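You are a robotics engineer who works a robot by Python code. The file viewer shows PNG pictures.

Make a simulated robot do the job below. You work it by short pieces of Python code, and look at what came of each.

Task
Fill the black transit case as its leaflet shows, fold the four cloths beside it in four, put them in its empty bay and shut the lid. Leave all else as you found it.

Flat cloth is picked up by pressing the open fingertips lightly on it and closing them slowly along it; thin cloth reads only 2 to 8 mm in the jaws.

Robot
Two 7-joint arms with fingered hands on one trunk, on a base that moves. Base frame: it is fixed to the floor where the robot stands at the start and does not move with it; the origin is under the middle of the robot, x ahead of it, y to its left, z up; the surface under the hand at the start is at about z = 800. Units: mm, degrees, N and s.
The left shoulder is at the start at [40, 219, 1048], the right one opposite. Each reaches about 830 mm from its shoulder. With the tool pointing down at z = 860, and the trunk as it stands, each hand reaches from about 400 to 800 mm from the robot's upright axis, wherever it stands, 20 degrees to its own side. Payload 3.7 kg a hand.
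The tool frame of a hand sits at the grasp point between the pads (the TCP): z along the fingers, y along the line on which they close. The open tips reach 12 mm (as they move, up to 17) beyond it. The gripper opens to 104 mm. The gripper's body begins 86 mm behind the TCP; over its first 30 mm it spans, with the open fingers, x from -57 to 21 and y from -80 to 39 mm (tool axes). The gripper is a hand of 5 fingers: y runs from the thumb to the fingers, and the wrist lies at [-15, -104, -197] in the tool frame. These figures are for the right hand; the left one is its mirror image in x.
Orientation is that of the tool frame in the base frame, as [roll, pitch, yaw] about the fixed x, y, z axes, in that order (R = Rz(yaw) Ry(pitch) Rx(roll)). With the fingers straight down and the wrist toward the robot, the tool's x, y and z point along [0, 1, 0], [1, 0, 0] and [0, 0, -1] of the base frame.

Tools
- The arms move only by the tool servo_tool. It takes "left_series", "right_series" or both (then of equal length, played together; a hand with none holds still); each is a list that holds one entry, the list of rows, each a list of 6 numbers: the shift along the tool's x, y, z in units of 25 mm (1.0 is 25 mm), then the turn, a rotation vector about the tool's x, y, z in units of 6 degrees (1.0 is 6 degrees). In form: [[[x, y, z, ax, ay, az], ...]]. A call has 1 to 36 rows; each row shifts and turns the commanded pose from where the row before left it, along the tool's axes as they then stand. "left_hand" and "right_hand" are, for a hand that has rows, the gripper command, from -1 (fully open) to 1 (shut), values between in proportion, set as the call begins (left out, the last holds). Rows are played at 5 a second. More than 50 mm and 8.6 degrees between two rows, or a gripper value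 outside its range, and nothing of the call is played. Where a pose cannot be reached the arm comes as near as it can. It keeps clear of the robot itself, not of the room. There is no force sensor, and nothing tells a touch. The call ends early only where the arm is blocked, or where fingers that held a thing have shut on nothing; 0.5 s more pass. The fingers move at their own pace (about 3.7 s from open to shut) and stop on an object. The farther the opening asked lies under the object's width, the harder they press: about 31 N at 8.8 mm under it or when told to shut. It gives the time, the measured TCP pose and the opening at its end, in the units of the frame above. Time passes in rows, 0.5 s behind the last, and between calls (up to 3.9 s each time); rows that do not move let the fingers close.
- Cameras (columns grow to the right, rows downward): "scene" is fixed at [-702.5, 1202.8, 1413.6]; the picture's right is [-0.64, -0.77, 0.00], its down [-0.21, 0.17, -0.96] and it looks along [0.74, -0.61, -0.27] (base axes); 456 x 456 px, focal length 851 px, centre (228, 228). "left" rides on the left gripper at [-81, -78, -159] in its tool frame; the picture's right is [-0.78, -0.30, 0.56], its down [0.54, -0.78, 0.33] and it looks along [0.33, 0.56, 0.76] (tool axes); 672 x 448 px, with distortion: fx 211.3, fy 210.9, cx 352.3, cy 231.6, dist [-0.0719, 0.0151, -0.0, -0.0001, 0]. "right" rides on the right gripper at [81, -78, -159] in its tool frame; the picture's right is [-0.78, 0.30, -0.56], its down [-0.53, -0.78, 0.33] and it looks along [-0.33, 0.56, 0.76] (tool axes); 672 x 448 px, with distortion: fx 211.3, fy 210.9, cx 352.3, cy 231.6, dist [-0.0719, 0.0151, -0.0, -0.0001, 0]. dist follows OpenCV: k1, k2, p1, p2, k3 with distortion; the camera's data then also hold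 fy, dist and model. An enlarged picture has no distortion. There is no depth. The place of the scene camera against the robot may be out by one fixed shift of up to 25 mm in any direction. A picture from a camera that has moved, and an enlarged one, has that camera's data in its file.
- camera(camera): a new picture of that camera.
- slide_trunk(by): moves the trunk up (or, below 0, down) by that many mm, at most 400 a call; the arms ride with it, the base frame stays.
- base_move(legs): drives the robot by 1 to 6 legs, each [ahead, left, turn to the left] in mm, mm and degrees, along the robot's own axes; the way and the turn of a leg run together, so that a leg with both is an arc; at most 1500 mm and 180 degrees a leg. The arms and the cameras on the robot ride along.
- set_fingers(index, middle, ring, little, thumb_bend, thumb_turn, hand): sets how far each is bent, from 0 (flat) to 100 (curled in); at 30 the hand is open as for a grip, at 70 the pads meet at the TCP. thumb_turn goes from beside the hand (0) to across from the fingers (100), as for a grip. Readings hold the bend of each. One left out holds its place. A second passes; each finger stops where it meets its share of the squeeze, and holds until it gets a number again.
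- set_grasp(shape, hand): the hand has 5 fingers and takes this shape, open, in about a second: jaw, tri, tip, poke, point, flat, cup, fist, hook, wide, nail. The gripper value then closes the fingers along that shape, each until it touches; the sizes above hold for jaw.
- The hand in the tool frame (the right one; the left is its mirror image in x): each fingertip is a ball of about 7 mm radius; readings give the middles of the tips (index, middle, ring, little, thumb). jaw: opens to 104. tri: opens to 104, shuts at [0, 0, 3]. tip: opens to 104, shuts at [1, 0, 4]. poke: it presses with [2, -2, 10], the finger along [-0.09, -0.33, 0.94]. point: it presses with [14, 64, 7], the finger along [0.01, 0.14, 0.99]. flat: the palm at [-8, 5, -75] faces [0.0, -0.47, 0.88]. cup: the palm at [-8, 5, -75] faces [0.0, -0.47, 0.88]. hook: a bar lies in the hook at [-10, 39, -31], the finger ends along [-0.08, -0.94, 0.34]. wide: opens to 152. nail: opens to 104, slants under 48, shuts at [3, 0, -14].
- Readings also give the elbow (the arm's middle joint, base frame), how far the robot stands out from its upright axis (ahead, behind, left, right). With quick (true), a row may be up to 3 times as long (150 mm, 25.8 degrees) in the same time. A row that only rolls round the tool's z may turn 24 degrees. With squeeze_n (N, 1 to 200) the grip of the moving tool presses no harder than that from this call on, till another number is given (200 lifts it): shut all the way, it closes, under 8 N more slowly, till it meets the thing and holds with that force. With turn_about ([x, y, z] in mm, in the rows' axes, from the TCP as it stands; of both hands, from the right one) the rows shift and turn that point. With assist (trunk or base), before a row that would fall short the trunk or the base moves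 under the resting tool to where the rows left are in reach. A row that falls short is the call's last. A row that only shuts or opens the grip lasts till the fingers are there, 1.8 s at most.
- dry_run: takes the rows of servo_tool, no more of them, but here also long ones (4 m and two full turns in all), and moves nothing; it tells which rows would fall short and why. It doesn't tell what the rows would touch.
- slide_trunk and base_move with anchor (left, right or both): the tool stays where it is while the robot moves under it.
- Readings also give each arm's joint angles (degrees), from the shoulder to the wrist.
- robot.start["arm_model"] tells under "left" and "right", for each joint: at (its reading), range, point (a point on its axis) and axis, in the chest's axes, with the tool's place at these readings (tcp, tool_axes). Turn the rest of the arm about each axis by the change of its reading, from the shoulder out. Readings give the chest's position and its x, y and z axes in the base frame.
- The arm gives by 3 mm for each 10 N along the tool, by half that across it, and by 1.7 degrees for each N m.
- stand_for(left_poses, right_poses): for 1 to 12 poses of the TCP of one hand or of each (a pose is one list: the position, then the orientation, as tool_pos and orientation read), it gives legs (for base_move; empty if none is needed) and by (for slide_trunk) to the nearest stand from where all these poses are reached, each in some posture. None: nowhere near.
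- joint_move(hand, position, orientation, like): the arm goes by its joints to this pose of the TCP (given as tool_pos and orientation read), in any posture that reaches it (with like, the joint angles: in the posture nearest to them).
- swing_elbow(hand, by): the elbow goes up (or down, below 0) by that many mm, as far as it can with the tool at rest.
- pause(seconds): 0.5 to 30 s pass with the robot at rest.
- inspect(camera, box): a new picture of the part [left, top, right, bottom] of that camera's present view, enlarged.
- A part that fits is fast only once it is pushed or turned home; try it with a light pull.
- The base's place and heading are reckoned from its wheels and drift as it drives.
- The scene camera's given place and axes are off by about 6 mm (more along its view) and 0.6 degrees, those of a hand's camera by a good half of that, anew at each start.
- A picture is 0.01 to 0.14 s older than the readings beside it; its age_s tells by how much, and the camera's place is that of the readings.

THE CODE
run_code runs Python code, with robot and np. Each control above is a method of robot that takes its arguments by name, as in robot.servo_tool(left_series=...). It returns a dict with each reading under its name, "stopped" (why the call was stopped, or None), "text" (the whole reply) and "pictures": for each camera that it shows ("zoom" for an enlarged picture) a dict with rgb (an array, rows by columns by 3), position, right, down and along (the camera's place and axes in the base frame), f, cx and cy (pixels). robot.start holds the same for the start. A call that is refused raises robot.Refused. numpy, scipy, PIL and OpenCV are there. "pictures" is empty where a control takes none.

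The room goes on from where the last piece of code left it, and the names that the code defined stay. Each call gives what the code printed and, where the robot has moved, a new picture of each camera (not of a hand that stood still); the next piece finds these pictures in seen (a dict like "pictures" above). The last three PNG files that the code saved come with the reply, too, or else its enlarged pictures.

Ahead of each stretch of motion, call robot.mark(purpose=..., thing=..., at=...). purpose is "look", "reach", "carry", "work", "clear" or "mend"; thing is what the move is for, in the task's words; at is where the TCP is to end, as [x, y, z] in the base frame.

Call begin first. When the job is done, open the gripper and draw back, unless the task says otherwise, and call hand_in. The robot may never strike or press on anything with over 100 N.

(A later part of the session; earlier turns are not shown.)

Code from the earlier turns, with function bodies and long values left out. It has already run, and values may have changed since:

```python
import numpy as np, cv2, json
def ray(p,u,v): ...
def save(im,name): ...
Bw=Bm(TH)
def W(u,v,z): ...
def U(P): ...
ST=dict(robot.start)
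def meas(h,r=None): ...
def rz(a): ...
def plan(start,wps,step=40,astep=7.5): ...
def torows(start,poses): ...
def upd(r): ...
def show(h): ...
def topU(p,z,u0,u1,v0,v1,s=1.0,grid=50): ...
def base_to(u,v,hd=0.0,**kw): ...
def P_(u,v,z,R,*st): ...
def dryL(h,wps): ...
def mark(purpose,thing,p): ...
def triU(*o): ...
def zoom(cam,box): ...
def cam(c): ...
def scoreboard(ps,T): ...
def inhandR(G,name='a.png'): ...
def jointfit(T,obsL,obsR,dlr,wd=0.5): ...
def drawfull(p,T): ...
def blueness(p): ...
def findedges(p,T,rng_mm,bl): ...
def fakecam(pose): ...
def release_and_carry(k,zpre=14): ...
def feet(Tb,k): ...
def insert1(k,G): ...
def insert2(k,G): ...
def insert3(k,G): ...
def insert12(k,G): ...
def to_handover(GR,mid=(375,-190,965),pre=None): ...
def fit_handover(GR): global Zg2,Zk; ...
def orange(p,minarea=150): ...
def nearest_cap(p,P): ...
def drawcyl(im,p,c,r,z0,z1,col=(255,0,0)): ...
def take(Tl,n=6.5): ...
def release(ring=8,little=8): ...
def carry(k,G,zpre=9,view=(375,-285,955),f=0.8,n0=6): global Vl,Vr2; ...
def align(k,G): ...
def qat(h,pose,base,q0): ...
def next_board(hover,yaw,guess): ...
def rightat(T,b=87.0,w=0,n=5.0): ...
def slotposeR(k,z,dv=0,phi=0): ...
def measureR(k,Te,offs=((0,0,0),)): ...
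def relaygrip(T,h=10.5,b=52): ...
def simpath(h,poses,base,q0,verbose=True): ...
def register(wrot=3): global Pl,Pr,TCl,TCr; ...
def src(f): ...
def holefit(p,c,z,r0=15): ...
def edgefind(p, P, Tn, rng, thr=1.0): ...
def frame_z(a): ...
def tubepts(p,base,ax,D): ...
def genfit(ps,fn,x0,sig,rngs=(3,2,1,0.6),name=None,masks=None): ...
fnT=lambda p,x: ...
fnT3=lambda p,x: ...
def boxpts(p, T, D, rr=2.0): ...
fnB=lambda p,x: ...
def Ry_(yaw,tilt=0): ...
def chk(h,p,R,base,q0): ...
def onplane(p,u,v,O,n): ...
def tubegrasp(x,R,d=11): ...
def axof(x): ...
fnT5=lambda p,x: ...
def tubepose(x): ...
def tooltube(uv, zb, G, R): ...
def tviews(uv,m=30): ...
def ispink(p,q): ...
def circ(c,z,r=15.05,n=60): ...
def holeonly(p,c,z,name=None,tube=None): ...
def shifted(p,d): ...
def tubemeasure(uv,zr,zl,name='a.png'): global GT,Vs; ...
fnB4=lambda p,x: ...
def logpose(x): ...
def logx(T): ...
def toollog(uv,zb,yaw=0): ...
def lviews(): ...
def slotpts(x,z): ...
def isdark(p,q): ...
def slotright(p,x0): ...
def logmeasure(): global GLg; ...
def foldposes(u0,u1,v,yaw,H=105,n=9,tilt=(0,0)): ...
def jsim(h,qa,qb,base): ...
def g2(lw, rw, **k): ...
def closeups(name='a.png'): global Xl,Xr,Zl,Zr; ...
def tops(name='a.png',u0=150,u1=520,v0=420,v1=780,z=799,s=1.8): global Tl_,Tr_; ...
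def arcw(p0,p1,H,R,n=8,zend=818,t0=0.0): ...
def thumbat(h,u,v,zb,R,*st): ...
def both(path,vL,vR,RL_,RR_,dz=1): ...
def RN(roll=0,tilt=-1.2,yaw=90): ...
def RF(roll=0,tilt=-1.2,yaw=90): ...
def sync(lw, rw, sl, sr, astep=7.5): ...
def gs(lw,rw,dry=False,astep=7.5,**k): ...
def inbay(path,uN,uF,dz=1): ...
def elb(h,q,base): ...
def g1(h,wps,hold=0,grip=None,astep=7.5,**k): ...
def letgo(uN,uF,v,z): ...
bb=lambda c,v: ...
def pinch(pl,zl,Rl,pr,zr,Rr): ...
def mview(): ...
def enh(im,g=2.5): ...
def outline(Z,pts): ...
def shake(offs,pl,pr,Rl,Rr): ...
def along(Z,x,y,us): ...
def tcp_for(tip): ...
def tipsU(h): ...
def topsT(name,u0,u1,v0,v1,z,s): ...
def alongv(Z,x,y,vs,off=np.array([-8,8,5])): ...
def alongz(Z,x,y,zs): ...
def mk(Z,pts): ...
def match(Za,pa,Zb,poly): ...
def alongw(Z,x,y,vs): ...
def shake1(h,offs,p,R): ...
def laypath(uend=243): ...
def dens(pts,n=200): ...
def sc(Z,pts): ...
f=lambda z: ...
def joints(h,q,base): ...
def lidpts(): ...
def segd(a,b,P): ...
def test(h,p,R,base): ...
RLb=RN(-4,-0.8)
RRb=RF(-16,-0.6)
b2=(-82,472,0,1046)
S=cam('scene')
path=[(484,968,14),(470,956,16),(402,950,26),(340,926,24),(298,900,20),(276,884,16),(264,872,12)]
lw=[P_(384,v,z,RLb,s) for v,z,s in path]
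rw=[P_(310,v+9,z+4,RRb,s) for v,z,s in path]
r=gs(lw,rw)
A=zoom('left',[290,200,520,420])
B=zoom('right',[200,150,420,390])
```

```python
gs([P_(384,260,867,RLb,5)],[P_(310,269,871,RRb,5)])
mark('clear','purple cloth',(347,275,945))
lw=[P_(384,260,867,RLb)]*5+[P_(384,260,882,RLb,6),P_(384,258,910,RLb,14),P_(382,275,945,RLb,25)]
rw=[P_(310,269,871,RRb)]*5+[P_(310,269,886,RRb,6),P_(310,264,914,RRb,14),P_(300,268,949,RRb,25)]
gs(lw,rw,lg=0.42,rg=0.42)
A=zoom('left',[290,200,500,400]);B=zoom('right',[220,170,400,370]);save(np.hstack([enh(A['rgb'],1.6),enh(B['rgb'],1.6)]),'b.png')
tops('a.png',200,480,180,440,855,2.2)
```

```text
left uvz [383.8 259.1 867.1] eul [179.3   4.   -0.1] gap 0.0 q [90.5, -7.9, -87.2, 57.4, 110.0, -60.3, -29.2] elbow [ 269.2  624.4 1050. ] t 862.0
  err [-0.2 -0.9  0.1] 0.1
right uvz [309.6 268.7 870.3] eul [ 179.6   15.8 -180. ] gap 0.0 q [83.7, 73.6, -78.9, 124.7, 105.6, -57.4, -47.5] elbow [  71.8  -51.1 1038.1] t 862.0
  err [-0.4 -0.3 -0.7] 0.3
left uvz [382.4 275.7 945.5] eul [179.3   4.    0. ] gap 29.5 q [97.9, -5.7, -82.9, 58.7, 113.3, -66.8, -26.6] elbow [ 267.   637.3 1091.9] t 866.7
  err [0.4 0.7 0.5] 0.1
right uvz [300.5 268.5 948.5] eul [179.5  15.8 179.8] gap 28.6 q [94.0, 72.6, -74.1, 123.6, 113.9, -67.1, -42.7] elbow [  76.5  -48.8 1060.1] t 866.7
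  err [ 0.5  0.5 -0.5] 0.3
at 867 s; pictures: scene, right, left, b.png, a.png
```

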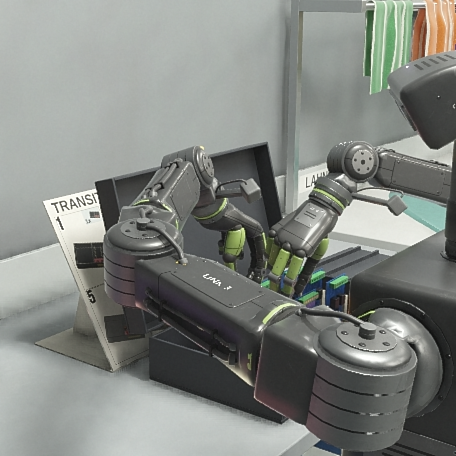

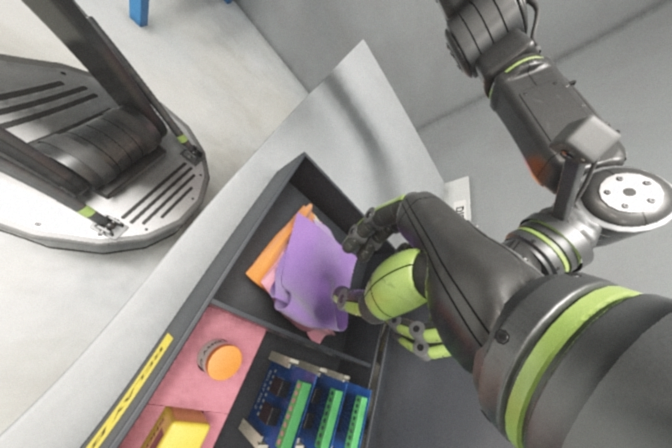

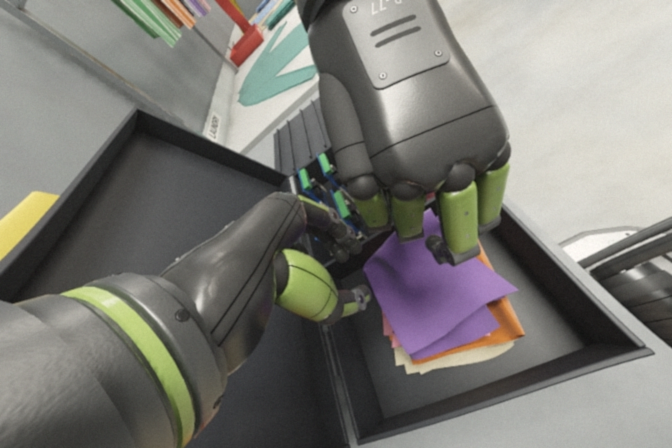

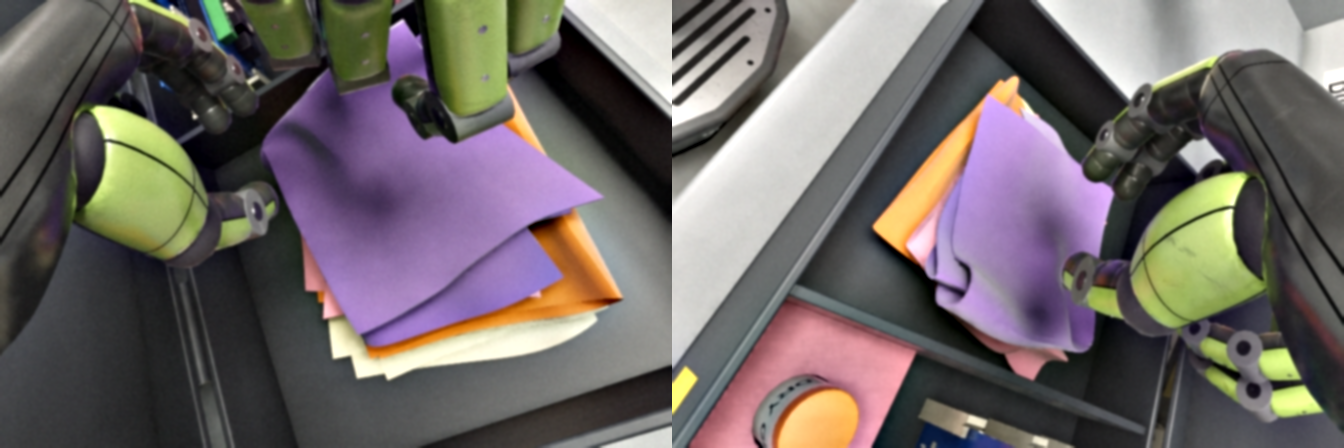

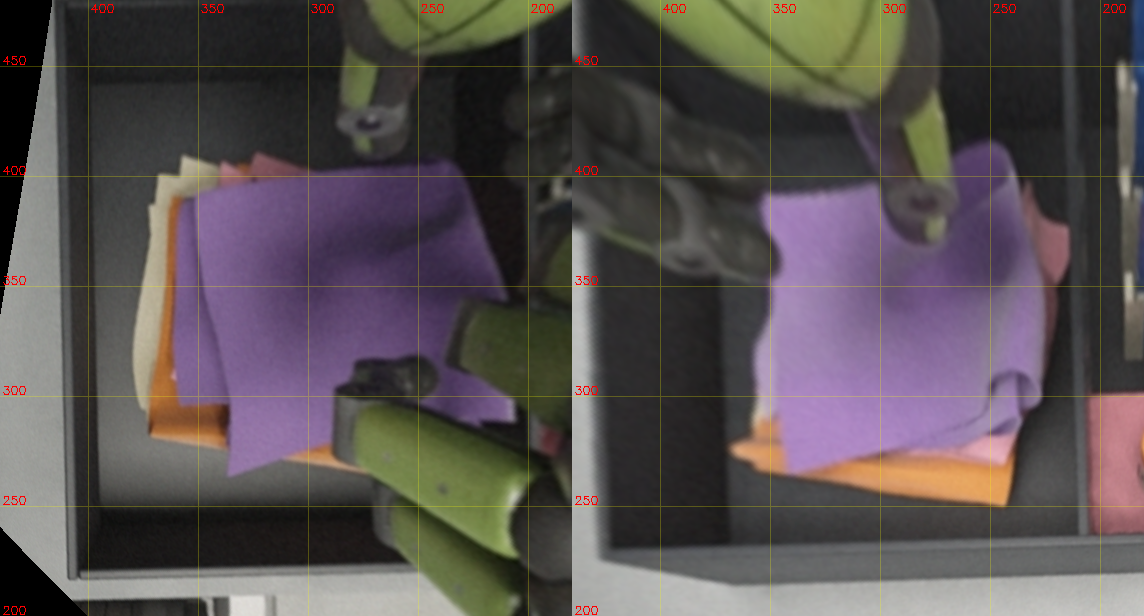

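```python
print(triU((A,264,152),(B,416,345)),triU((A,602,196),(B,318,96)),triU((A,362,332),(B,440,190)))
cl,cr,S=cam('left'),cam('right'),cam('scene')
Z=zoom('scene',[85,130,300,345]);save(Z['rgb'],'a.png')
for px in [(173,151),(203,146),(175,163),(205,156),(98,181),(110,179),(267,142)]:
    print(px,alongv(S,*px,(-45,140,190,230,410)))
```

```text
(array([402.7, 244.4, 864.3]), [0.7, 0.7]) (array([265. , 337.2, 862.1]), [0.2, 0.2]) (array([388.9, 351.8, 856. ]), [0.4, 0.4])
(173, 151) [array([ 778.,  -45., 1075.]), array([ 622.,  140., 1121.]), array([ 579.,  190., 1133.]), array([ 545.,  230., 1143.]), array([ 393.,  410., 1187.])]
(203, 146) [array([ 696.,  -45., 1095.]), array([ 550.,  140., 1138.]), array([ 511.,  190., 1149.]), array([ 479.,  230., 1159.]), array([ 337.,  410., 1201.])]
(175, 163) [array([ 773.,  -45., 1049.]), array([ 617.,  140., 1098.]), array([ 575.,  190., 1111.]), array([ 541.,  230., 1122.]), array([ 390.,  410., 1170.])]
(205, 156) [array([ 690.,  -45., 1074.]), array([ 545.,  140., 1120.]), array([ 506.,  190., 1132.]), array([ 475.,  230., 1142.]), array([ 334.,  410., 1187.])]
(98, 181) [array([1011.,  -45.,  977.]), array([ 823.,  140., 1036.]), array([ 772.,  190., 1052.]), array([ 732.,  230., 1064.]), array([ 549.,  410., 1122.])]
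(110, 179) [array([971., -45., 987.]), array([ 789.,  140., 1045.]), array([ 740.,  190., 1060.]), array([ 700.,  230., 1072.]), array([ 523.,  410., 1128.])]
(267, 142) [array([ 534.,  -45., 1120.]), array([ 410.,  140., 1160.]), array([ 376.,  190., 1171.]), array([ 349.,  230., 1179.]), array([ 229.,  410., 1218.])]
at 867 s; pictures: a.png
```

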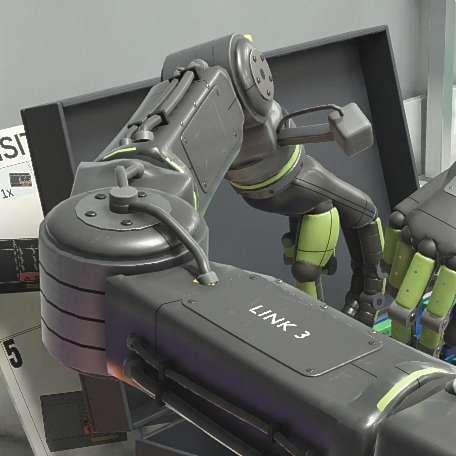

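```python
A=zoom('left',[0,90,200,330]);save(enh(A['rgb'],1.5),'a.png');print(U(cl['position']),U(cr['position']))
for px in [(33,193),(55,194),(137,109),(133,133),(290,178),(0,280),(355,445),(653,352)]:
    o,d=ray(cl,*px);o=U(o);d=U(d);print(px,[(o+d*(vv-o[1])/d[1]).round(0) for vv in (-45,145)],(o+d*(875-o[2])/d[2]).round(0))
```

```text
[ 310.9  357.1 1107.7] [ 178.9  189.6 1077.2]
(33, 193) [array([ 822.,  -45., 1151.]), array([ 580.,  145., 1131.])] [-2403.  2494.   875.]
(55, 194) [array([ 807.,  -45., 1133.]), array([ 573.,  145., 1121.])] [-4252.  4055.   875.]
(137, 109) [array([ 562.,  -45., 1113.]), array([ 444.,  145., 1111.])] [-10270.  17282.    875.]
(133, 133) [array([ 605.,  -45., 1101.]), array([ 466.,  145., 1104.])] [ 11366. -14778.    875.]
(290, 178) [array([496., -45., 858.]), array([409., 145., 976.])] [483. -17. 875.]
(0, 280) [array([1151.,  -45., 1124.]), array([ 754.,  145., 1116.])] [-11767.   6136.    875.]
(355, 445) [array([-895.,  -45., 2865.]), array([-325.,  145., 2035.])] [471. 410. 875.]
(653, 352) [array([1047.,  -45., 3088.]), array([ 699.,  145., 2152.])] [224. 404. 875.]
at 867 s; pictures: a.png
```

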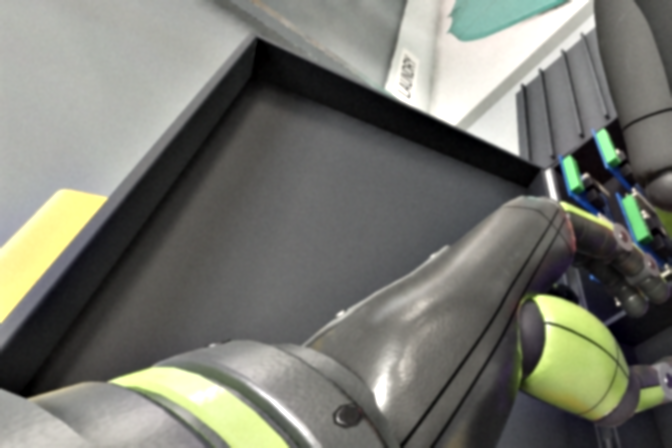

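```python
H0=np.array([476,877.])
def tabp(th,r=264,n=12,v=185):
    a=np.radians(th);p=H0+r*np.array([-np.cos(a),np.sin(a)])+n*np.array([np.sin(a),np.cos(a)]);return np.array([p[0],v,p[1]])
def arcposes(t0,t1,yaw=0,N=12):
    return [(W(*tabp(th)),Bw@Ry_(yaw,t0+(t1-t0)*(110-th)/110)) for th in np.linspace(110,0,N)]
res=[]
for bu in (-80,-140,-200,-260):
  for bv in (467,380):
    for cz in (1046,1150,1250):
        for t0,t1 in ((5,-75),(0,-65)):
            base=(bu,bv,0,cz)
            ps=arcposes(t0,t1);w,o=simpath('right',[ps[0]]*3+ps,base,[100,20,-80,70,90,-80,30])
            res.append((round(w),base,t0,t1,o[3].tolist(),o[-1].tolist()))
for x in sorted(res,key=lambda x:-x[0])[:14]: print(x)
print([x[:4] for x in res if x[1][:2]==(-80,467)])
```

```text
(-1, (-80, 467, 0, 1046), 5, -75, [116.0, 18.0, -83.0, 24.0, 83.0, -87.0, 5.0], [104.0, 145.0, -145.0, 142.0, 47.0, 36.0, -5.0])
(-1, (-80, 467, 0, 1046), 0, -65, [115.0, 27.0, -82.0, 41.0, 81.0, -84.0, 14.0], [15.0, 89.0, -96.0, 142.0, 84.0, 93.0, -52.0])
(-1, (-80, 467, 0, 1150), 5, -75, [106.0, 33.0, -84.0, 53.0, 81.0, -80.0, 20.0], [12.0, 72.0, -97.0, 124.0, -102.0, -101.0, 126.0])
(-1, (-80, 467, 0, 1150), 0, -65, [105.0, 37.0, -83.0, 61.0, 78.0, -76.0, 25.0], [13.0, 77.0, -97.0, 132.0, -94.0, -95.0, 125.0])
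(-1, (-80, 467, 0, 1250), 5, -75, [96.0, 38.0, -85.0, 63.0, 76.0, -71.0, 26.0], [9.0, 58.0, -95.0, 101.0, -100.0, -105.0, 136.0])
(-1, (-80, 467, 0, 1250), 0, -65, [95.0, 42.0, -85.0, 70.0, 72.0, -67.0, 31.0], [11.0, 64.0, -98.0, 110.0, -94.0, -98.0, 133.0])
(-1, (-80, 380, 0, 1046), 5, -75, [116.0, 13.0, -84.0, 29.0, 83.0, -88.0, 16.0], [132.0, -21.0, -145.0, 142.0, 50.0, -113.0, 170.0])
(-1, (-80, 380, 0, 1046), 0, -65, [116.0, 20.0, -84.0, 44.0, 81.0, -84.0, 24.0], [127.0, -21.0, -145.0, 142.0, 50.0, -113.0, 170.0])
(-1, (-80, 380, 0, 1150), 5, -75, [106.0, 25.0, -86.0, 55.0, 80.0, -80.0, 30.0], [8.0, 57.0, -92.0, 126.0, -104.0, -97.0, 110.0])
(-1, (-80, 380, 0, 1150), 0, -65, [106.0, 29.0, -86.0, 63.0, 76.0, -77.0, 35.0], [9.0, 60.0, -93.0, 134.0, -95.0, -93.0, 106.0])
(-1, (-80, 380, 0, 1250), 5, -75, [97.0, 30.0, -88.0, 65.0, 74.0, -72.0, 37.0], [4.0, 47.0, -90.0, 103.0, -104.0, -99.0, 123.0])
(-1, (-80, 380, 0, 1250), 0, -65, [96.0, 33.0, -88.0, 72.0, 69.0, -68.0, 42.0], [6.0, 51.0, -92.0, 112.0, -96.0, -95.0, 119.0])
(-1, (-140, 467, 0, 1046), 5, -75, [115.0, 8.0, -105.0, 4.0, 107.0, -81.0, -5.0], [26.0, 18.0, 17.0, 4.0, 162.0, -113.0, -157.0])
(-1, (-140, 467, 0, 1046), 0, -65, [116.0, 9.0, -109.0, 4.0, 111.0, -77.0, -5.0], [25.0, 22.0, 14.0, 4.0, 162.0, -111.0, -152.0])
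[(-1, (-80, 467, 0, 1046), 5, -75), (-1, (-80, 467, 0, 1046), 0, -65), (-1, (-80, 467, 0, 1150), 5, -75), (-1, (-80, 467, 0, 1150), 0, -65), (-1, (-80, 467, 0, 1250), 5, -75), (-1, (-80, 467, 0, 1250), 0, -65)]
at 867 s; pictures: none, as the robot has not moved
```

```python
import time
def run(base,ths,ts,q0,h='right'):
    ps=[(W(*tabp(th)),Bw@Ry_(0,t)) for th,t in zip(ths,ts)]
    w,o=simpath(h,[ps[0]]*3+ps,base,q0);return round(w),o[3].tolist(),o[-1].tolist()
tf=lambda th:np.interp(th,[0,25,90,110],[-76,-60,-4,7])
t0=time.time();res=[]
ths=np.linspace(110,0,12)
for bu in (-40,-100):
  for bv in (560,640,720):
    for hd in (0,-25,-45):
      for cz in (1100,1200):
        base=(bu,bv,hd,cz);res.append((run(base,ths,tf(ths),[100,30,-85,50,85,-80,15]),base))
for x in sorted(res,key=lambda x:-x[0][0])[:6]: print(x)
print(time.time()-t0)
for cz in (1046,1120,1180):
  for thm in (65,50):
    ths=np.linspace(110,thm,7);a=run((-80,467,0,cz),ths,tf(ths),[100,30,-85,50,85,-80,15]);print(cz,thm,a)
    for bu in (-300,-380,-450):
        ths=np.linspace(thm,0,7);print('    ',bu,run((bu,467,0,cz),ths,tf(ths),a[2]))
```

```text
((-1, [113.0, 40.0, -85.0, 48.0, 85.0, -87.0, 8.0], [122.0, 145.0, -135.0, 134.0, 162.0, -11.0, -109.0]), (-40, 560, 0, 1100))
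((-1, [102.0, 48.0, -85.0, 63.0, 83.0, -77.0, 15.0], [105.0, 145.0, -145.0, 117.0, 28.0, 48.0, 19.0]), (-40, 560, 0, 1200))
((-1, [111.0, 3.0, -96.0, 24.0, 106.0, -76.0, -3.0], [57.0, 77.0, -119.0, 122.0, -100.0, -76.0, 148.0]), (-40, 560, -25, 1100))
((-1, [103.0, 3.0, -100.0, 24.0, 106.0, -68.0, -4.0], [37.0, 64.0, -108.0, 102.0, -104.0, -84.0, 153.0]), (-40, 560, -25, 1200))
((-1, [107.0, -12.0, -85.0, 24.0, 100.0, -73.0, -4.0], [-8.0, 16.0, -6.0, 112.0, -51.0, 33.0, 76.0]), (-40, 560, -45, 1100))
((-1, [99.0, -21.0, -86.0, 4.0, 100.0, -69.0, -15.0], [-9.0, 10.0, -5.0, 93.0, -42.0, 48.0, 57.0]), (-40, 560, -45, 1200))
12.171806812286377
1046 65 (-1, [117.0, 11.0, -83.0, 8.0, 83.0, -88.0, -3.0], [123.0, 71.0, -80.0, 124.0, 72.0, -80.0, 53.0])
     -300 (13, [111.0, 44.0, -85.0, 75.0, 66.0, -60.0, 36.0], [56.0, 69.0, -96.0, 120.0, -67.0, -75.0, 127.0])
     -380 (30, [109.0, 29.0, -84.0, 44.0, 72.0, -53.0, 20.0], [53.0, 60.0, -83.0, 105.0, -65.0, -63.0, 129.0])
     -450 (-1, [107.0, 9.0, -100.0, 4.0, 108.0, -45.0, -8.0], [57.0, 10.0, 10.0, 4.0, 162.0, -66.0, -165.0])
1046 50 (-1, [117.0, 11.0, -83.0, 8.0, 83.0, -88.0, -3.0], [132.0, 86.0, -90.0, 142.0, 63.0, -72.0, 60.0])
     -300 (13, [115.0, 61.0, -97.0, 106.0, 44.0, -52.0, 63.0], [62.0, 69.0, -103.0, 120.0, -66.0, -77.0, 128.0])
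     -380 (30, [111.0, 50.0, -98.0, 85.0, 47.0, -43.0, 58.0], [59.0, 61.0, -92.0, 105.0, -64.0, -66.0, 130.0])
     -450 (39, [109.0, 38.0, -99.0, 62.0, 56.0, -34.0, 48.0], [55.0, 51.0, -79.0, 89.0, -67.0, -55.0, 133.0])
1120 65 (11, [110.0, 28.0, -85.0, 43.0, 84.0, -83.0, 15.0], [113.0, 77.0, -83.0, 133.0, 62.0, -73.0, 59.0])
     -300 (18, [104.0, 49.0, -87.0, 84.0, 58.0, -55.0, 44.0], [45.0, 62.0, -94.0, 108.0, -75.0, -79.0, 133.0])
     -380 (34, [102.0, 34.0, -86.0, 56.0, 66.0, -47.0, 30.0], [43.0, 54.0, -81.0, 94.0, -76.0, -66.0, 136.0])
     -450 (-1, [104.0, 18.0, -107.0, 24.0, 101.0, -36.0, 8.0], [55.0, 46.0, -90.0, 77.0, -72.0, -63.0, 144.0])
1120 50 (-1, [110.0, 28.0, -85.0, 43.0, 84.0, -83.0, 15.0], [118.0, 92.0, -94.0, 142.0, 52.0, -59.0, 59.0])
     -300 (17, [105.0, 63.0, -98.0, 110.0, 30.0, -49.0, 73.0], [51.0, 62.0, -102.0, 108.0, -73.0, -81.0, 134.0])
     -380 (34, [103.0, 52.0, -99.0, 90.0, 33.0, -40.0, 69.0], [50.0, 54.0, -90.0, 94.0, -72.0, -70.0, 137.0])
     -450 (30, [102.0, 40.0, -100.0, 67.0, 41.0, -31.0, 62.0], [46.0, 45.0, -76.0, 77.0, -79.0, -57.0, 142.0])
1180 65 (6, [104.0, 33.0, -86.0, 53.0, 82.0, -78.0, 20.0], [103.0, 81.0, -85.0, 138.0, 50.0, -68.0, 65.0])
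     -300 (22, [98.0, 51.0, -87.0, 88.0, 51.0, -51.0, 50.0], [37.0, 56.0, -91.0, 97.0, -81.0, -80.0, 138.0])
     -380 (29, [97.0, 37.0, -88.0, 61.0, 59.0, -43.0, 37.0], [36.0, 47.0, -77.0, 82.0, -84.0, -66.0, 143.0])
     -450 (-1, [97.0, 9.0, -88.0, 5.0, 95.0, -34.0, -8.0], [46.0, 8.0, 16.0, 4.0, 160.0, -70.0, -169.0])
1180 50 (-1, [104.0, 33.0, -86.0, 53.0, 82.0, -78.0, 20.0], [96.0, 96.0, -93.0, 142.0, 29.0, -45.0, 70.0])
     -300 (22, [92.0, 64.0, -94.0, 111.0, 18.0, -48.0, 79.0], [41.0, 56.0, -96.0, 97.0, -79.0, -82.0, 139.0])
     -380 (28, [92.0, 53.0, -94.0, 91.0, 22.0, -40.0, 75.0], [40.0, 48.0, -84.0, 82.0, -81.0, -70.0, 144.0])
     -450 (21, [92.0, 41.0, -95.0, 69.0, 28.0, -30.0, 69.0], [40.0, 38.0, -71.0, 64.0, -90.0, -58.0, 151.0])
at 867 s; pictures: none, as the robot has not moved
```

```python
mark('reach','lid',(575,185,1135))
r=upd(robot.slide_trunk(by=80));print(r['stopped'],ST['chest position']);CMD={};show('left');show('right')
zl=U(meas('left')[0])[2];zr=U(meas('right')[0])[2]
lw=[P_(375,380,zl+10,RN(-3,-0.8,84),35),P_(355,520,zl+15,RN(-1,-0.8,65),45),P_(340,640,zl+10,Ry_(-45,-1),45)]
rw=[P_(305,245,zr+25,RF(-13,-0.6,82),30),P_(370,205,1130,RF(-6,-0.6,45),40),P_(480,185,1190,Ry_(0,0),40)]
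gs(lw,rw,dry=True)
```

```text
None [-189.0, 430.6, 1123.3]
left uvz [ 381.8  275.7 1024.7] eul [179.3   4.    0. ] gap 29.5 q [98.4, -5.5, -83.4, 59.0, 114.1, -66.5, -26.5] elbow [ 267.5  638.3 1172. ] t 868.2
right uvz [ 299.5  268.8 1028.5] eul [179.5  15.9 179.9] gap 28.6 q [95.5, 72.6, -75.1, 123.7, 114.4, -67.2, -42.6] elbow [  75.5  -48.7 1140. ] t 868.2
16 every row is in reach
at 868 s; pictures: scene, right, left
```

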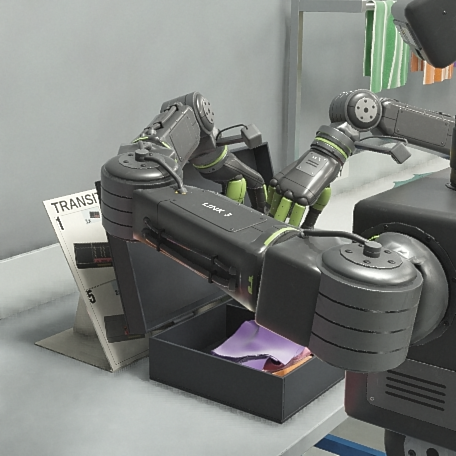

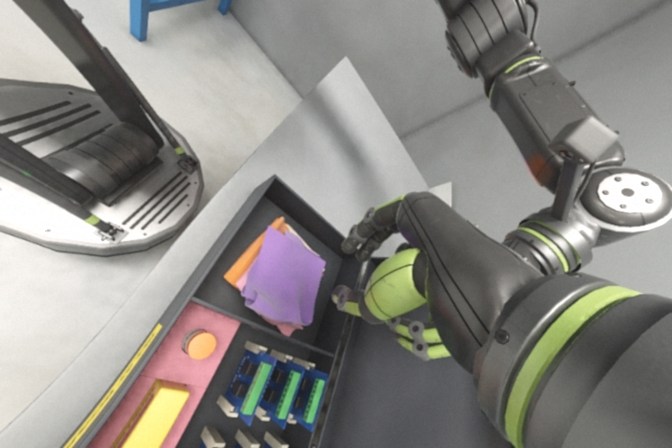

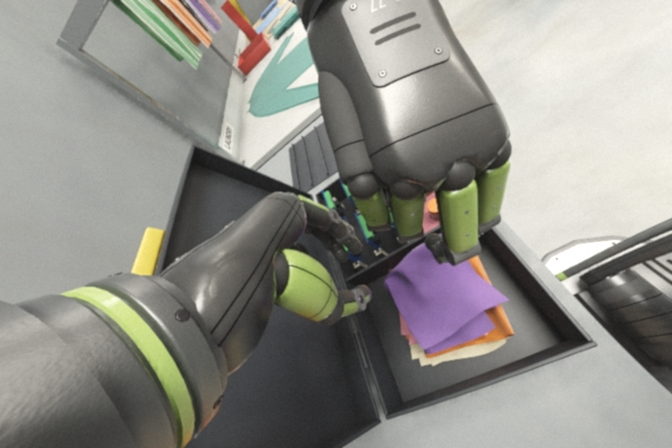

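```python
cl0=cam('left');cr0=cam('right')
r=gs(lw,rw,rg=0.1);print(r['stopped'])
cl,cr,S=cam('left'),cam('right'),cam('scene')
Z=zoom('scene',[140,240,420,430]);save(Z['rgb'],'a.png')
```

```text
left uvz [ 340.   640.5 1034.6] eul [178.9   0.3  44.9] gap 29.5 q [105.9, 63.7, -87.3, 121.1, 96.0, -63.6, 14.6] elbow [ 105.7  962.1 1171.2] t 872.5
  err [ 0.   0.5 -0.1] 0.3
right uvz [ 480.3  185.4 1190.7] eul [180.    0.   90.1] gap 44.2 q [116.5, 47.0, -80.5, 79.5, 82.4, -90.5, 32.2] elbow [ 167.2   30.4 1233. ] t 872.5
  err [0.3 0.4 0.7] 0.1
None
at 873 s; pictures: scene, right, left, a.png
```

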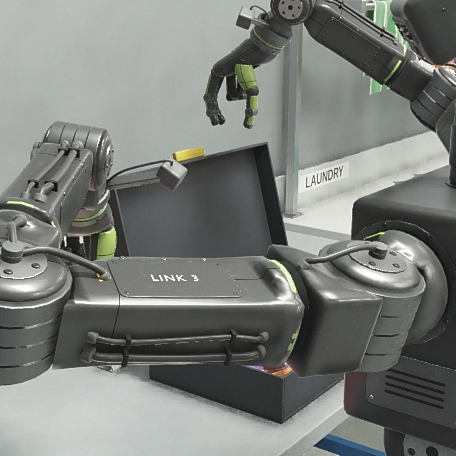

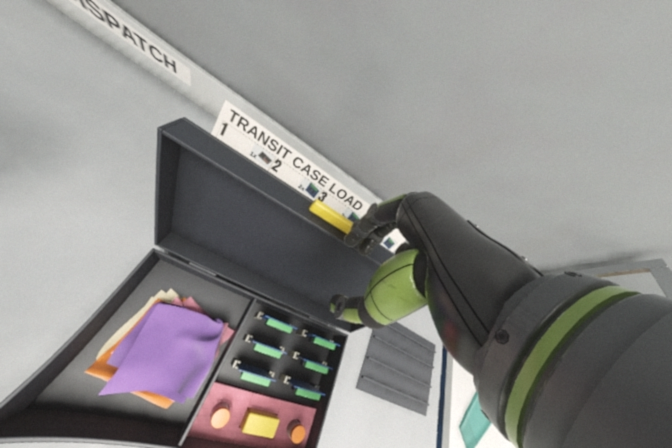

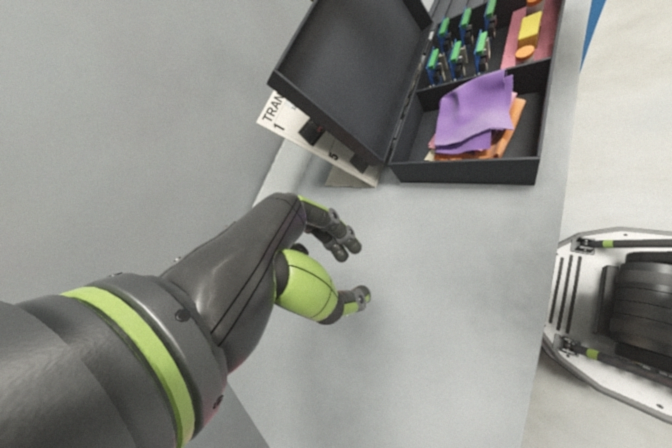

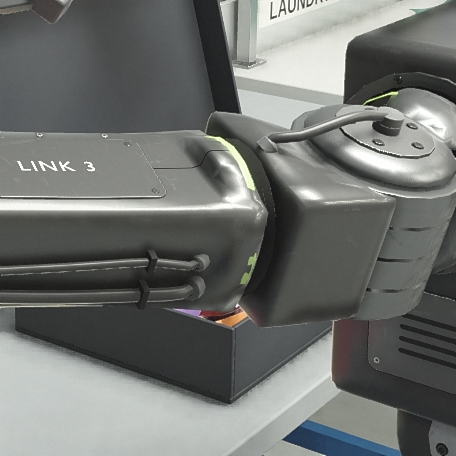

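```python
A=zoom('right',[70,275,340,448]);B=zoom('left',[410,0,570,175]);save(np.hstack([A['rgb'],B['rgb']]),'a.png')
T=zoom('right',[295,185,375,250]);C=zoom('right',[140,105,215,170]);Hh=zoom('right',[140,225,260,310]);D=zoom('left',[250,55,420,190])
save(np.vstack([np.hstack([T['rgb'],C['rgb']]),np.hstack([Hh['rgb'],D['rgb']])]),'b.png')
```

```text
at 873 s; pictures: a.png, b.png
```

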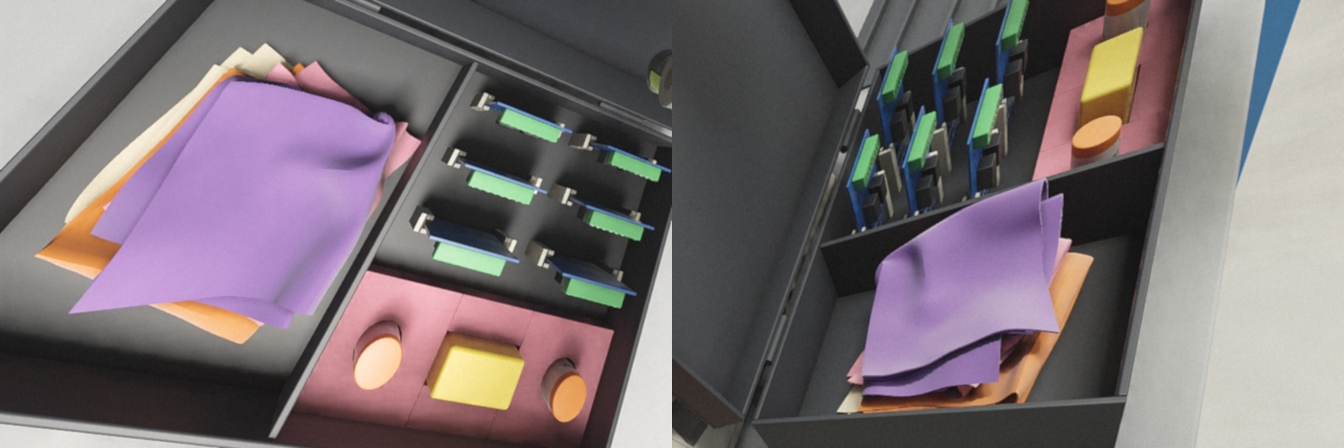

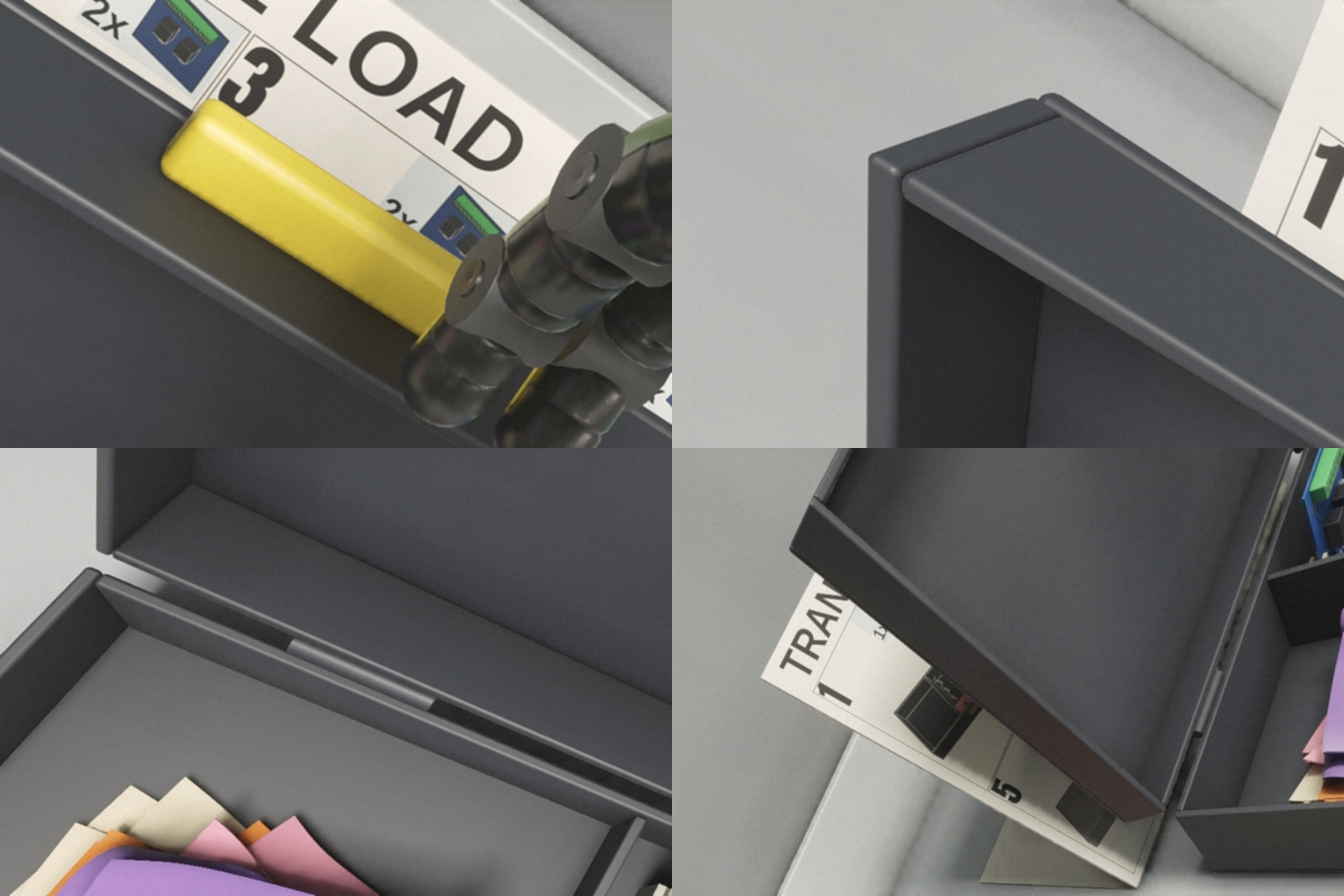

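```python
print('purple fold near outer',triU((B,374,181),(A,306,315)),'inner',triU((B,391,196),(A,289,328)))
print('purple near-left top',triU((B,388,331),(A,69,313)),'far fold',triU((B,206,268),(A,392,120)))
print('lid top-left rim',triU((D,143,50),(C,199,155)),'lid top-left back',triU((D,118,101),(C,368,97)))
print('lid low-left rim',triU((D,492,362),(Hh,98,102)),'case far-left',triU((D,506,366),(Hh,90,121)))
print('hinge barrel',triU((D,526,284),(Hh,290,198)),triU((D,546,223),(Hh,433,257)))
print('tab L0/R',[triU((cl0,*a),(T,*b)) for a,b in [((133,270),(215,100))]])
print(U(cl0['position']),U(cr['position']))
Z0=cv2.resize(cl0['rgb'][215:290,120:195],(600,600),interpolation=cv2.INTER_CUBIC);Zs=zoom('scene',[160,125,220,185]);save(np.hstack([Z0,cv2.resize(Zs['rgb'],(600,600))]),'a.png')
```

```text
purple fold near outer (array([290.5, 219.1, 875.3]), [1.1, 1.1]) inner (array([279.7, 222.8, 863. ]), [1.2, 1.2])
purple near-left top (array([262.4, 332.6, 849.8]), [0.7, 0.7]) far fold (array([408.8, 238.6, 853.3]), [0.5, 0.5])
lid top-left rim (array([ 536.3,  411.5, 1118.1]), [1.4, 1.4]) lid top-left back (array([ 572.9,  414.6, 1107.5]), [0.1, 0.1])
lid low-left rim (array([476. , 409.4, 875.3]), [0.2, 0.2]) case far-left (array([469.8, 408.5, 868.5]), [0.7, 0.7])
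hinge barrel (array([474.1, 345.4, 872.8]), [0.1, 0.1]) (array([476.1, 294.7, 873.4]), [0.4, 0.4])
tab L0/R [(array([ 558.5,  227.2, 1135.5]), [11.2, 11.2])]
[ 310.3  357.1 1186.9] [ 401.3  267.9 1348. ]
at 873 s; pictures: a.png
```

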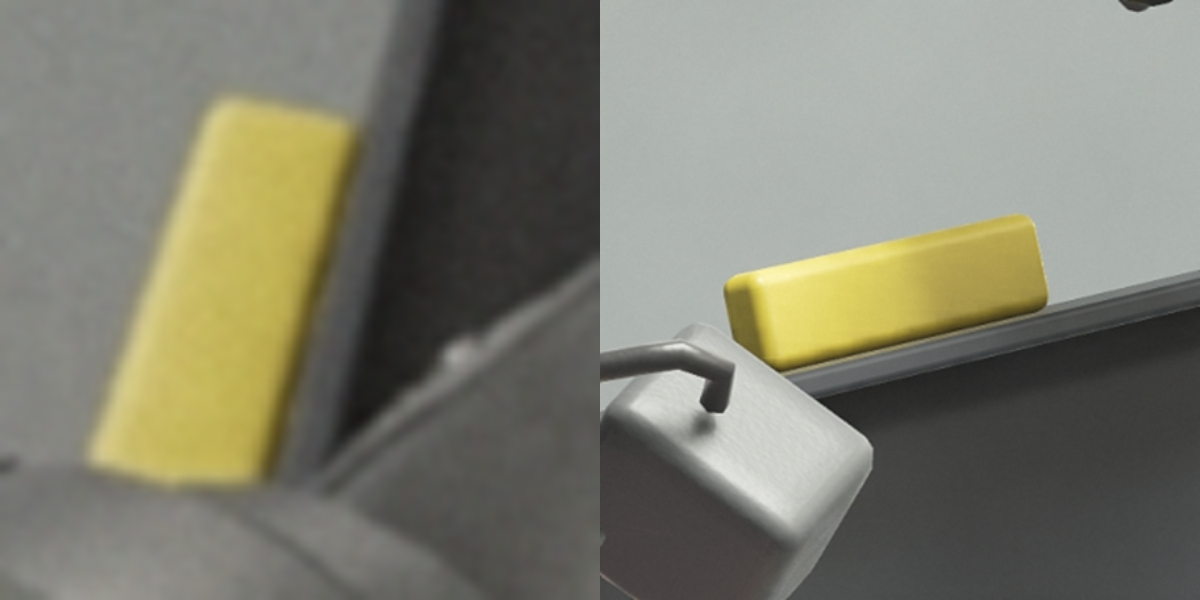

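```python
def rayU(Z,x,y):
    o,d=ray(Z,x,y);return U(o),U(d)
def onpl(Z,x,y,p,n):
    o,d=rayU(Z,x,y);return o+d*((np.array(p)-o)@n)/(d@n)
a=np.radians(104.1);rv=np.array([-np.cos(a),0,np.sin(a)]);nv=np.array([np.sin(a),0,np.cos(a)])
P0=np.array([536.3,411.5,1118.1])
for nm,Zz,px in [('rim L',C,(232,178)),('rim',C,(670,437)),('rim',T,(0,148)),('rim',T,(400,392)),('back L',C,(385,97)),('back',T,(20,0)),('back',T,(190,112)),('tab base inner L',T,(163,172)),('tab base inner',T,(420,335))]:
    print(nm,onpl(Zz,*px,P0,rv).round(1))
for hgt in (16,20,24):
  print(hgt,[onpl(T,*px,P0+rv*hgt,rv).round(1) for px in [(188,118),(216,99),(440,280),(460,257)]])
print('L0 right end top inner/outer',[onpl(cl0,*px,P0+rv*20,rv).round(1) for px in [(149,227.5),(146,227)]],'base',onpl(cl0,164.5,230,P0,rv).round(1))
print([ (onpl(Zs,x*456/600,y*456/600,P0+nv*20,nv)).round(1) for x,y in [(155,278),(178,368),(432,218),(448,305)]])
save(np.hstack([topU(cr,870,190,520,-80,450,1.6),]),'a.png')
save(topU(cr,1118,480,620,100,450,3,grid=20),'b.png')
```

```text
rim L [ 537.5  408.2 1117.8]
rim [ 542.4  340.6 1116.6]
rim [ 545.   261.7 1115.9]
rim [ 549.2  171.8 1114.9]
back L [ 574.2  412.6 1108.6]
back [ 581.5  273.6 1106.7]
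back [ 583.2  234.5 1106.3]
tab base inner L [ 563.7  233.9 1111.2]
tab base inner [ 566.6  170.5 1110.5]
16 [array([ 566.2,  237.2, 1127.1]), array([ 575.5,  234. , 1124.7]), array([ 569.7,  177.4, 1126.2]), array([ 579.5,  174.1, 1123.7])]
20 [array([ 562.4,  237.9, 1132.2]), array([ 571.5,  234.8, 1129.9]), array([ 565.8,  179.5, 1131.3]), array([ 575.4,  176.3, 1128.9])]
24 [array([ 558.6,  238.6, 1137.2]), array([ 567.5,  235.6, 1135. ]), array([ 561.9,  181.5, 1136.4]), array([ 571.3,  178.4, 1134.1])]
L0 right end top inner/outer [array([ 716.2,   33.9, 1093.5]), array([ 578.7,  144.2, 1128.1])] base [ 621.6  104.5 1096.7]
[array([ 560.3,  207.2, 1131.6]), array([ 556.3,  206. , 1115.8]), array([ 560.1,  128.7, 1130.6]), array([ 556.1,  129.2, 1115. ])]
at 873 s; pictures: a.png, b.png
```

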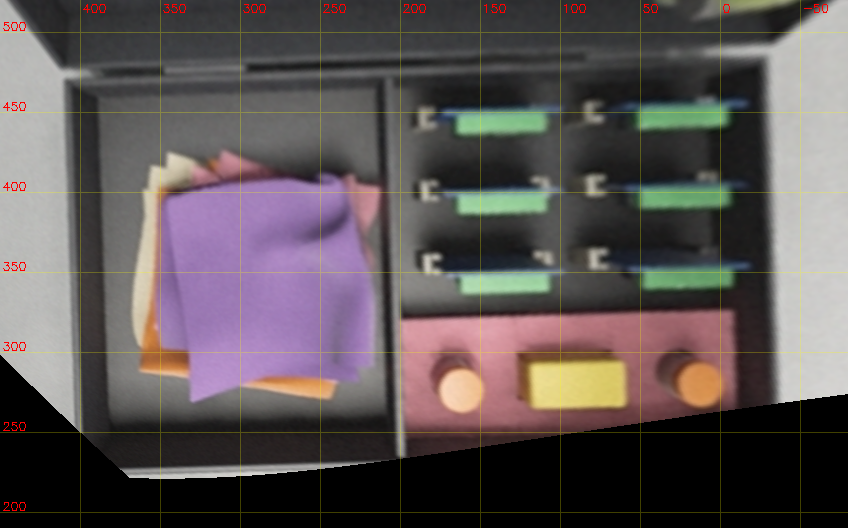

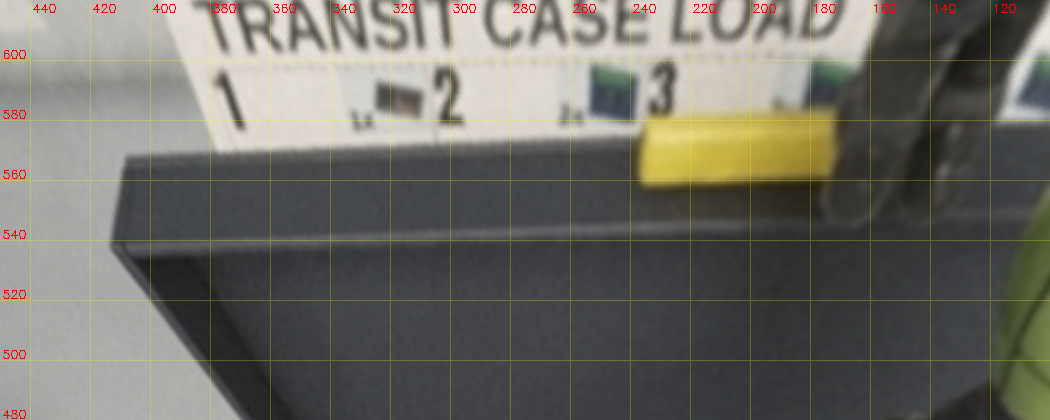

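```python
HG=np.array([482,197,870.]);YW=2.0;TH0=103.9
def lidpose(th,t,r=269,n=23.4,step=None):
    a=np.radians(th);p=HG+rz(YW)@np.array([-r*np.cos(a)+n*np.sin(a),0,r*np.sin(a)+n*np.cos(a)])
    return P_(*p,Ry_(YW,t),*([step] if step else []))
wp=[P_(545,195,1178,Ry_(YW,5),28),lidpose(TH0,10,r=300,step=18),lidpose(TH0,10,r=272,step=10)]
dryL('right',wp+[lidpose(TH0,10)])
```

```text
10 every row is in reach
at 873 s; pictures: scene
```

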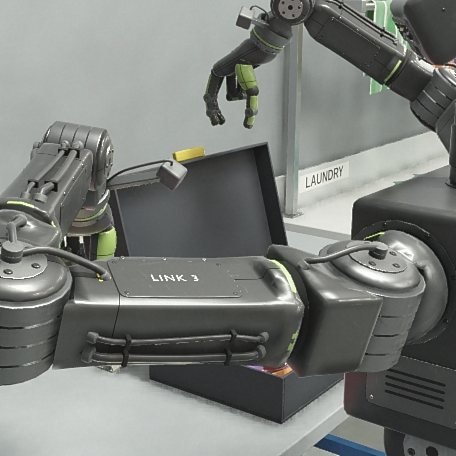

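```python
mark('reach','lid',(569,197,1126))
r=g1('right',wp,grip=0.3);print(r['stopped'],ST['right_fingertips'],tipsU('right'))
T2=zoom('right',[285,205,415,335]);Zs=zoom('scene',[155,115,225,185]);save(np.hstack([T2['rgb'],cv2.resize(Zs['rgb'],(448,448))]),'a.png')
```

```text
right uvz [ 570.2  200.3 1129. ] eul [-170.1   -0.3   92.3] gap 36.1 q [108.6, 26.9, -80.6, 42.2, 81.8, -87.7, 13.4] elbow [ 236.8  123.4 1223. ] t 875.5
  err [0.2 0.2 0.6] 0.4
None [[9.2, 26.3, 3.7], [-9.3, 24.9, 3.6], [-25.3, -6.5, -54.8], [-36.4, -8.2, -62.0], [0.5, -26.0, 2.8]] [array([ 595.1,  210.6, 1120.9]), array([ 594.5,  192. , 1121.1]), array([ 544.1,  199.8, 1130.7])]
at 875 s; pictures: scene, right, a.png
```

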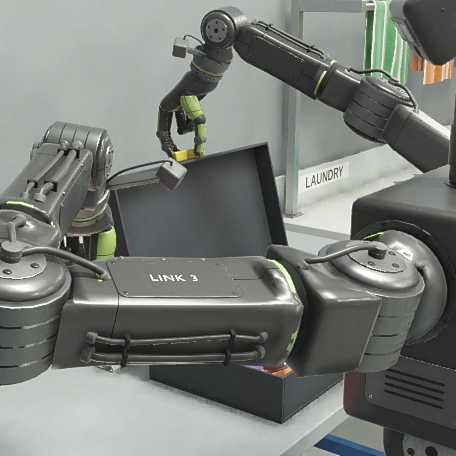

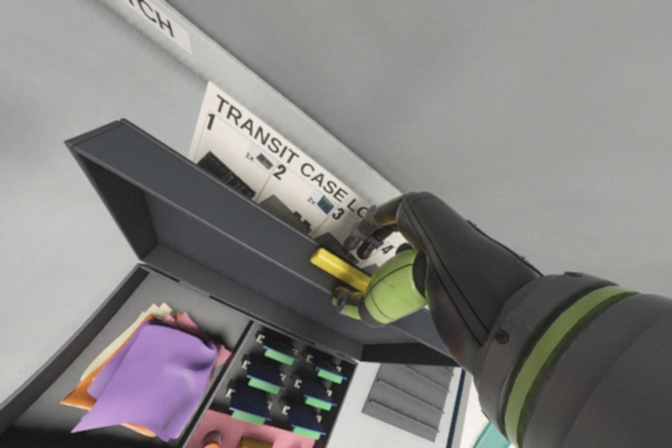

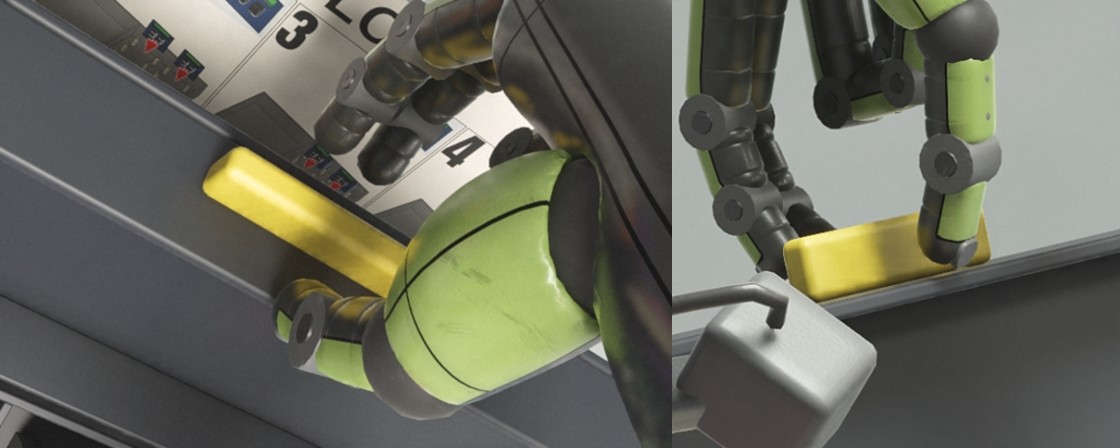

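```python
cr2=cam('right')
for nm,a_,b_ in [('base inner',(163,172),(203,188)),('top inner',(190,120),(225,167)),('top outer',(216,99),(240,146))]:
    X,e=triU((T,*a_),(T2,*b_));d=rz(-YW)@(X-HG);a=np.radians(TH0);print(nm,X,e,'r',round(-d[0]*np.cos(a)+d[2]*np.sin(a),1),'n',round(d[0]*np.sin(a)+d[2]*np.cos(a),1))
print(triU((cr,158.5,127.5),(cr2,65,141)),triU((cr,184.5,118),(cr2,124,119)),triU((cr,154,250),(cr2,139,264)))
for t in tipsU('right'):
    d=rz(-YW)@(t-HG);print(round(-d[0]*np.cos(a)+d[2]*np.sin(a),1),round(d[0]*np.sin(a)+d[2]*np.cos(a),1))
```

```text
base inner [ 561.2  234.7 1114.7] [0.2, 0.2] r 256.9 n 19.3
top inner [ 565.2  236.5 1128.5] [0.4, 0.4] r 271.2 n 20.0
top outer [ 572.1  235.1 1128.9] [0.5, 0.5] r 273.3 n 26.5
(array([ 539.1,  413.5, 1116. ]), [0.2, 0.2]) (array([ 575.9,  414.3, 1104.9]), [0.1, 0.1]) (array([469.1, 408.4, 862.3]), [0.4, 0.4])
270.8 49.9
270.7 48.6
268.0 -2.3
at 875 s; pictures: none, as the robot has not moved
```

```python
g1('right',[lidpose(TH0,11,r=268,step=4)])
r=g1('right',[lidpose(TH0,11,r=268)]*7,grip=1,squeeze_n=15);print(r['stopped'],ST['right_fingertips'])
T2=zoom('right',[285,205,415,335]);Zs=zoom('scene',[155,115,225,185]);save(np.hstack([T2['rgb'],cv2.resize(Zs['rgb'],(448,448))]),'a.png')
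tf=lambda th:float(np.interp(th,[0,25,62,90,TH0],[-78,-58,-26,0,11]))
arc1=[lidpose(th,tf(th),r=268,step=st) for th,st in [(102,8),(99,14),(95,20),(90,24),(85,24),(80,24),(75,24),(70,24),(66,20),(63,14),(62,8)]]
s=CMD['right'];rows=torows(s,plan(s,arc1,step=30,astep=8));print(len(rows),robot.dry_run(right_series=[rows])['text'].split('\n')[0])
```

```text
right uvz [ 569.8  201.1 1125.4] eul [-168.9   -0.1   92.2] gap 36.1 q [108.5, 26.0, -80.7, 40.5, 81.9, -88.5, 12.6] elbow [ 239.4  129.  1222.9] t 876.2
  err [0.7 1.1 0.9] 0.2
right uvz [ 569.7  200.6 1125.5] eul [-168.7   -0.1   92. ] gap 9.0 q [108.5, 25.8, -80.8, 40.0, 81.9, -88.7, 12.5] elbow [ 239.6  130.  1224.2] t 879.3
  err [0.6 0.6 1. ] 0.3
None [[8.8, 6.8, 4.5], [-9.8, 7.1, 4.2], [-25.0, -4.5, -65.2], [-37.1, -6.2, -70.9], [-0.3, -22.0, 2.8]]
14 every row is in reach
at 879 s; pictures: scene, right, a.png
```

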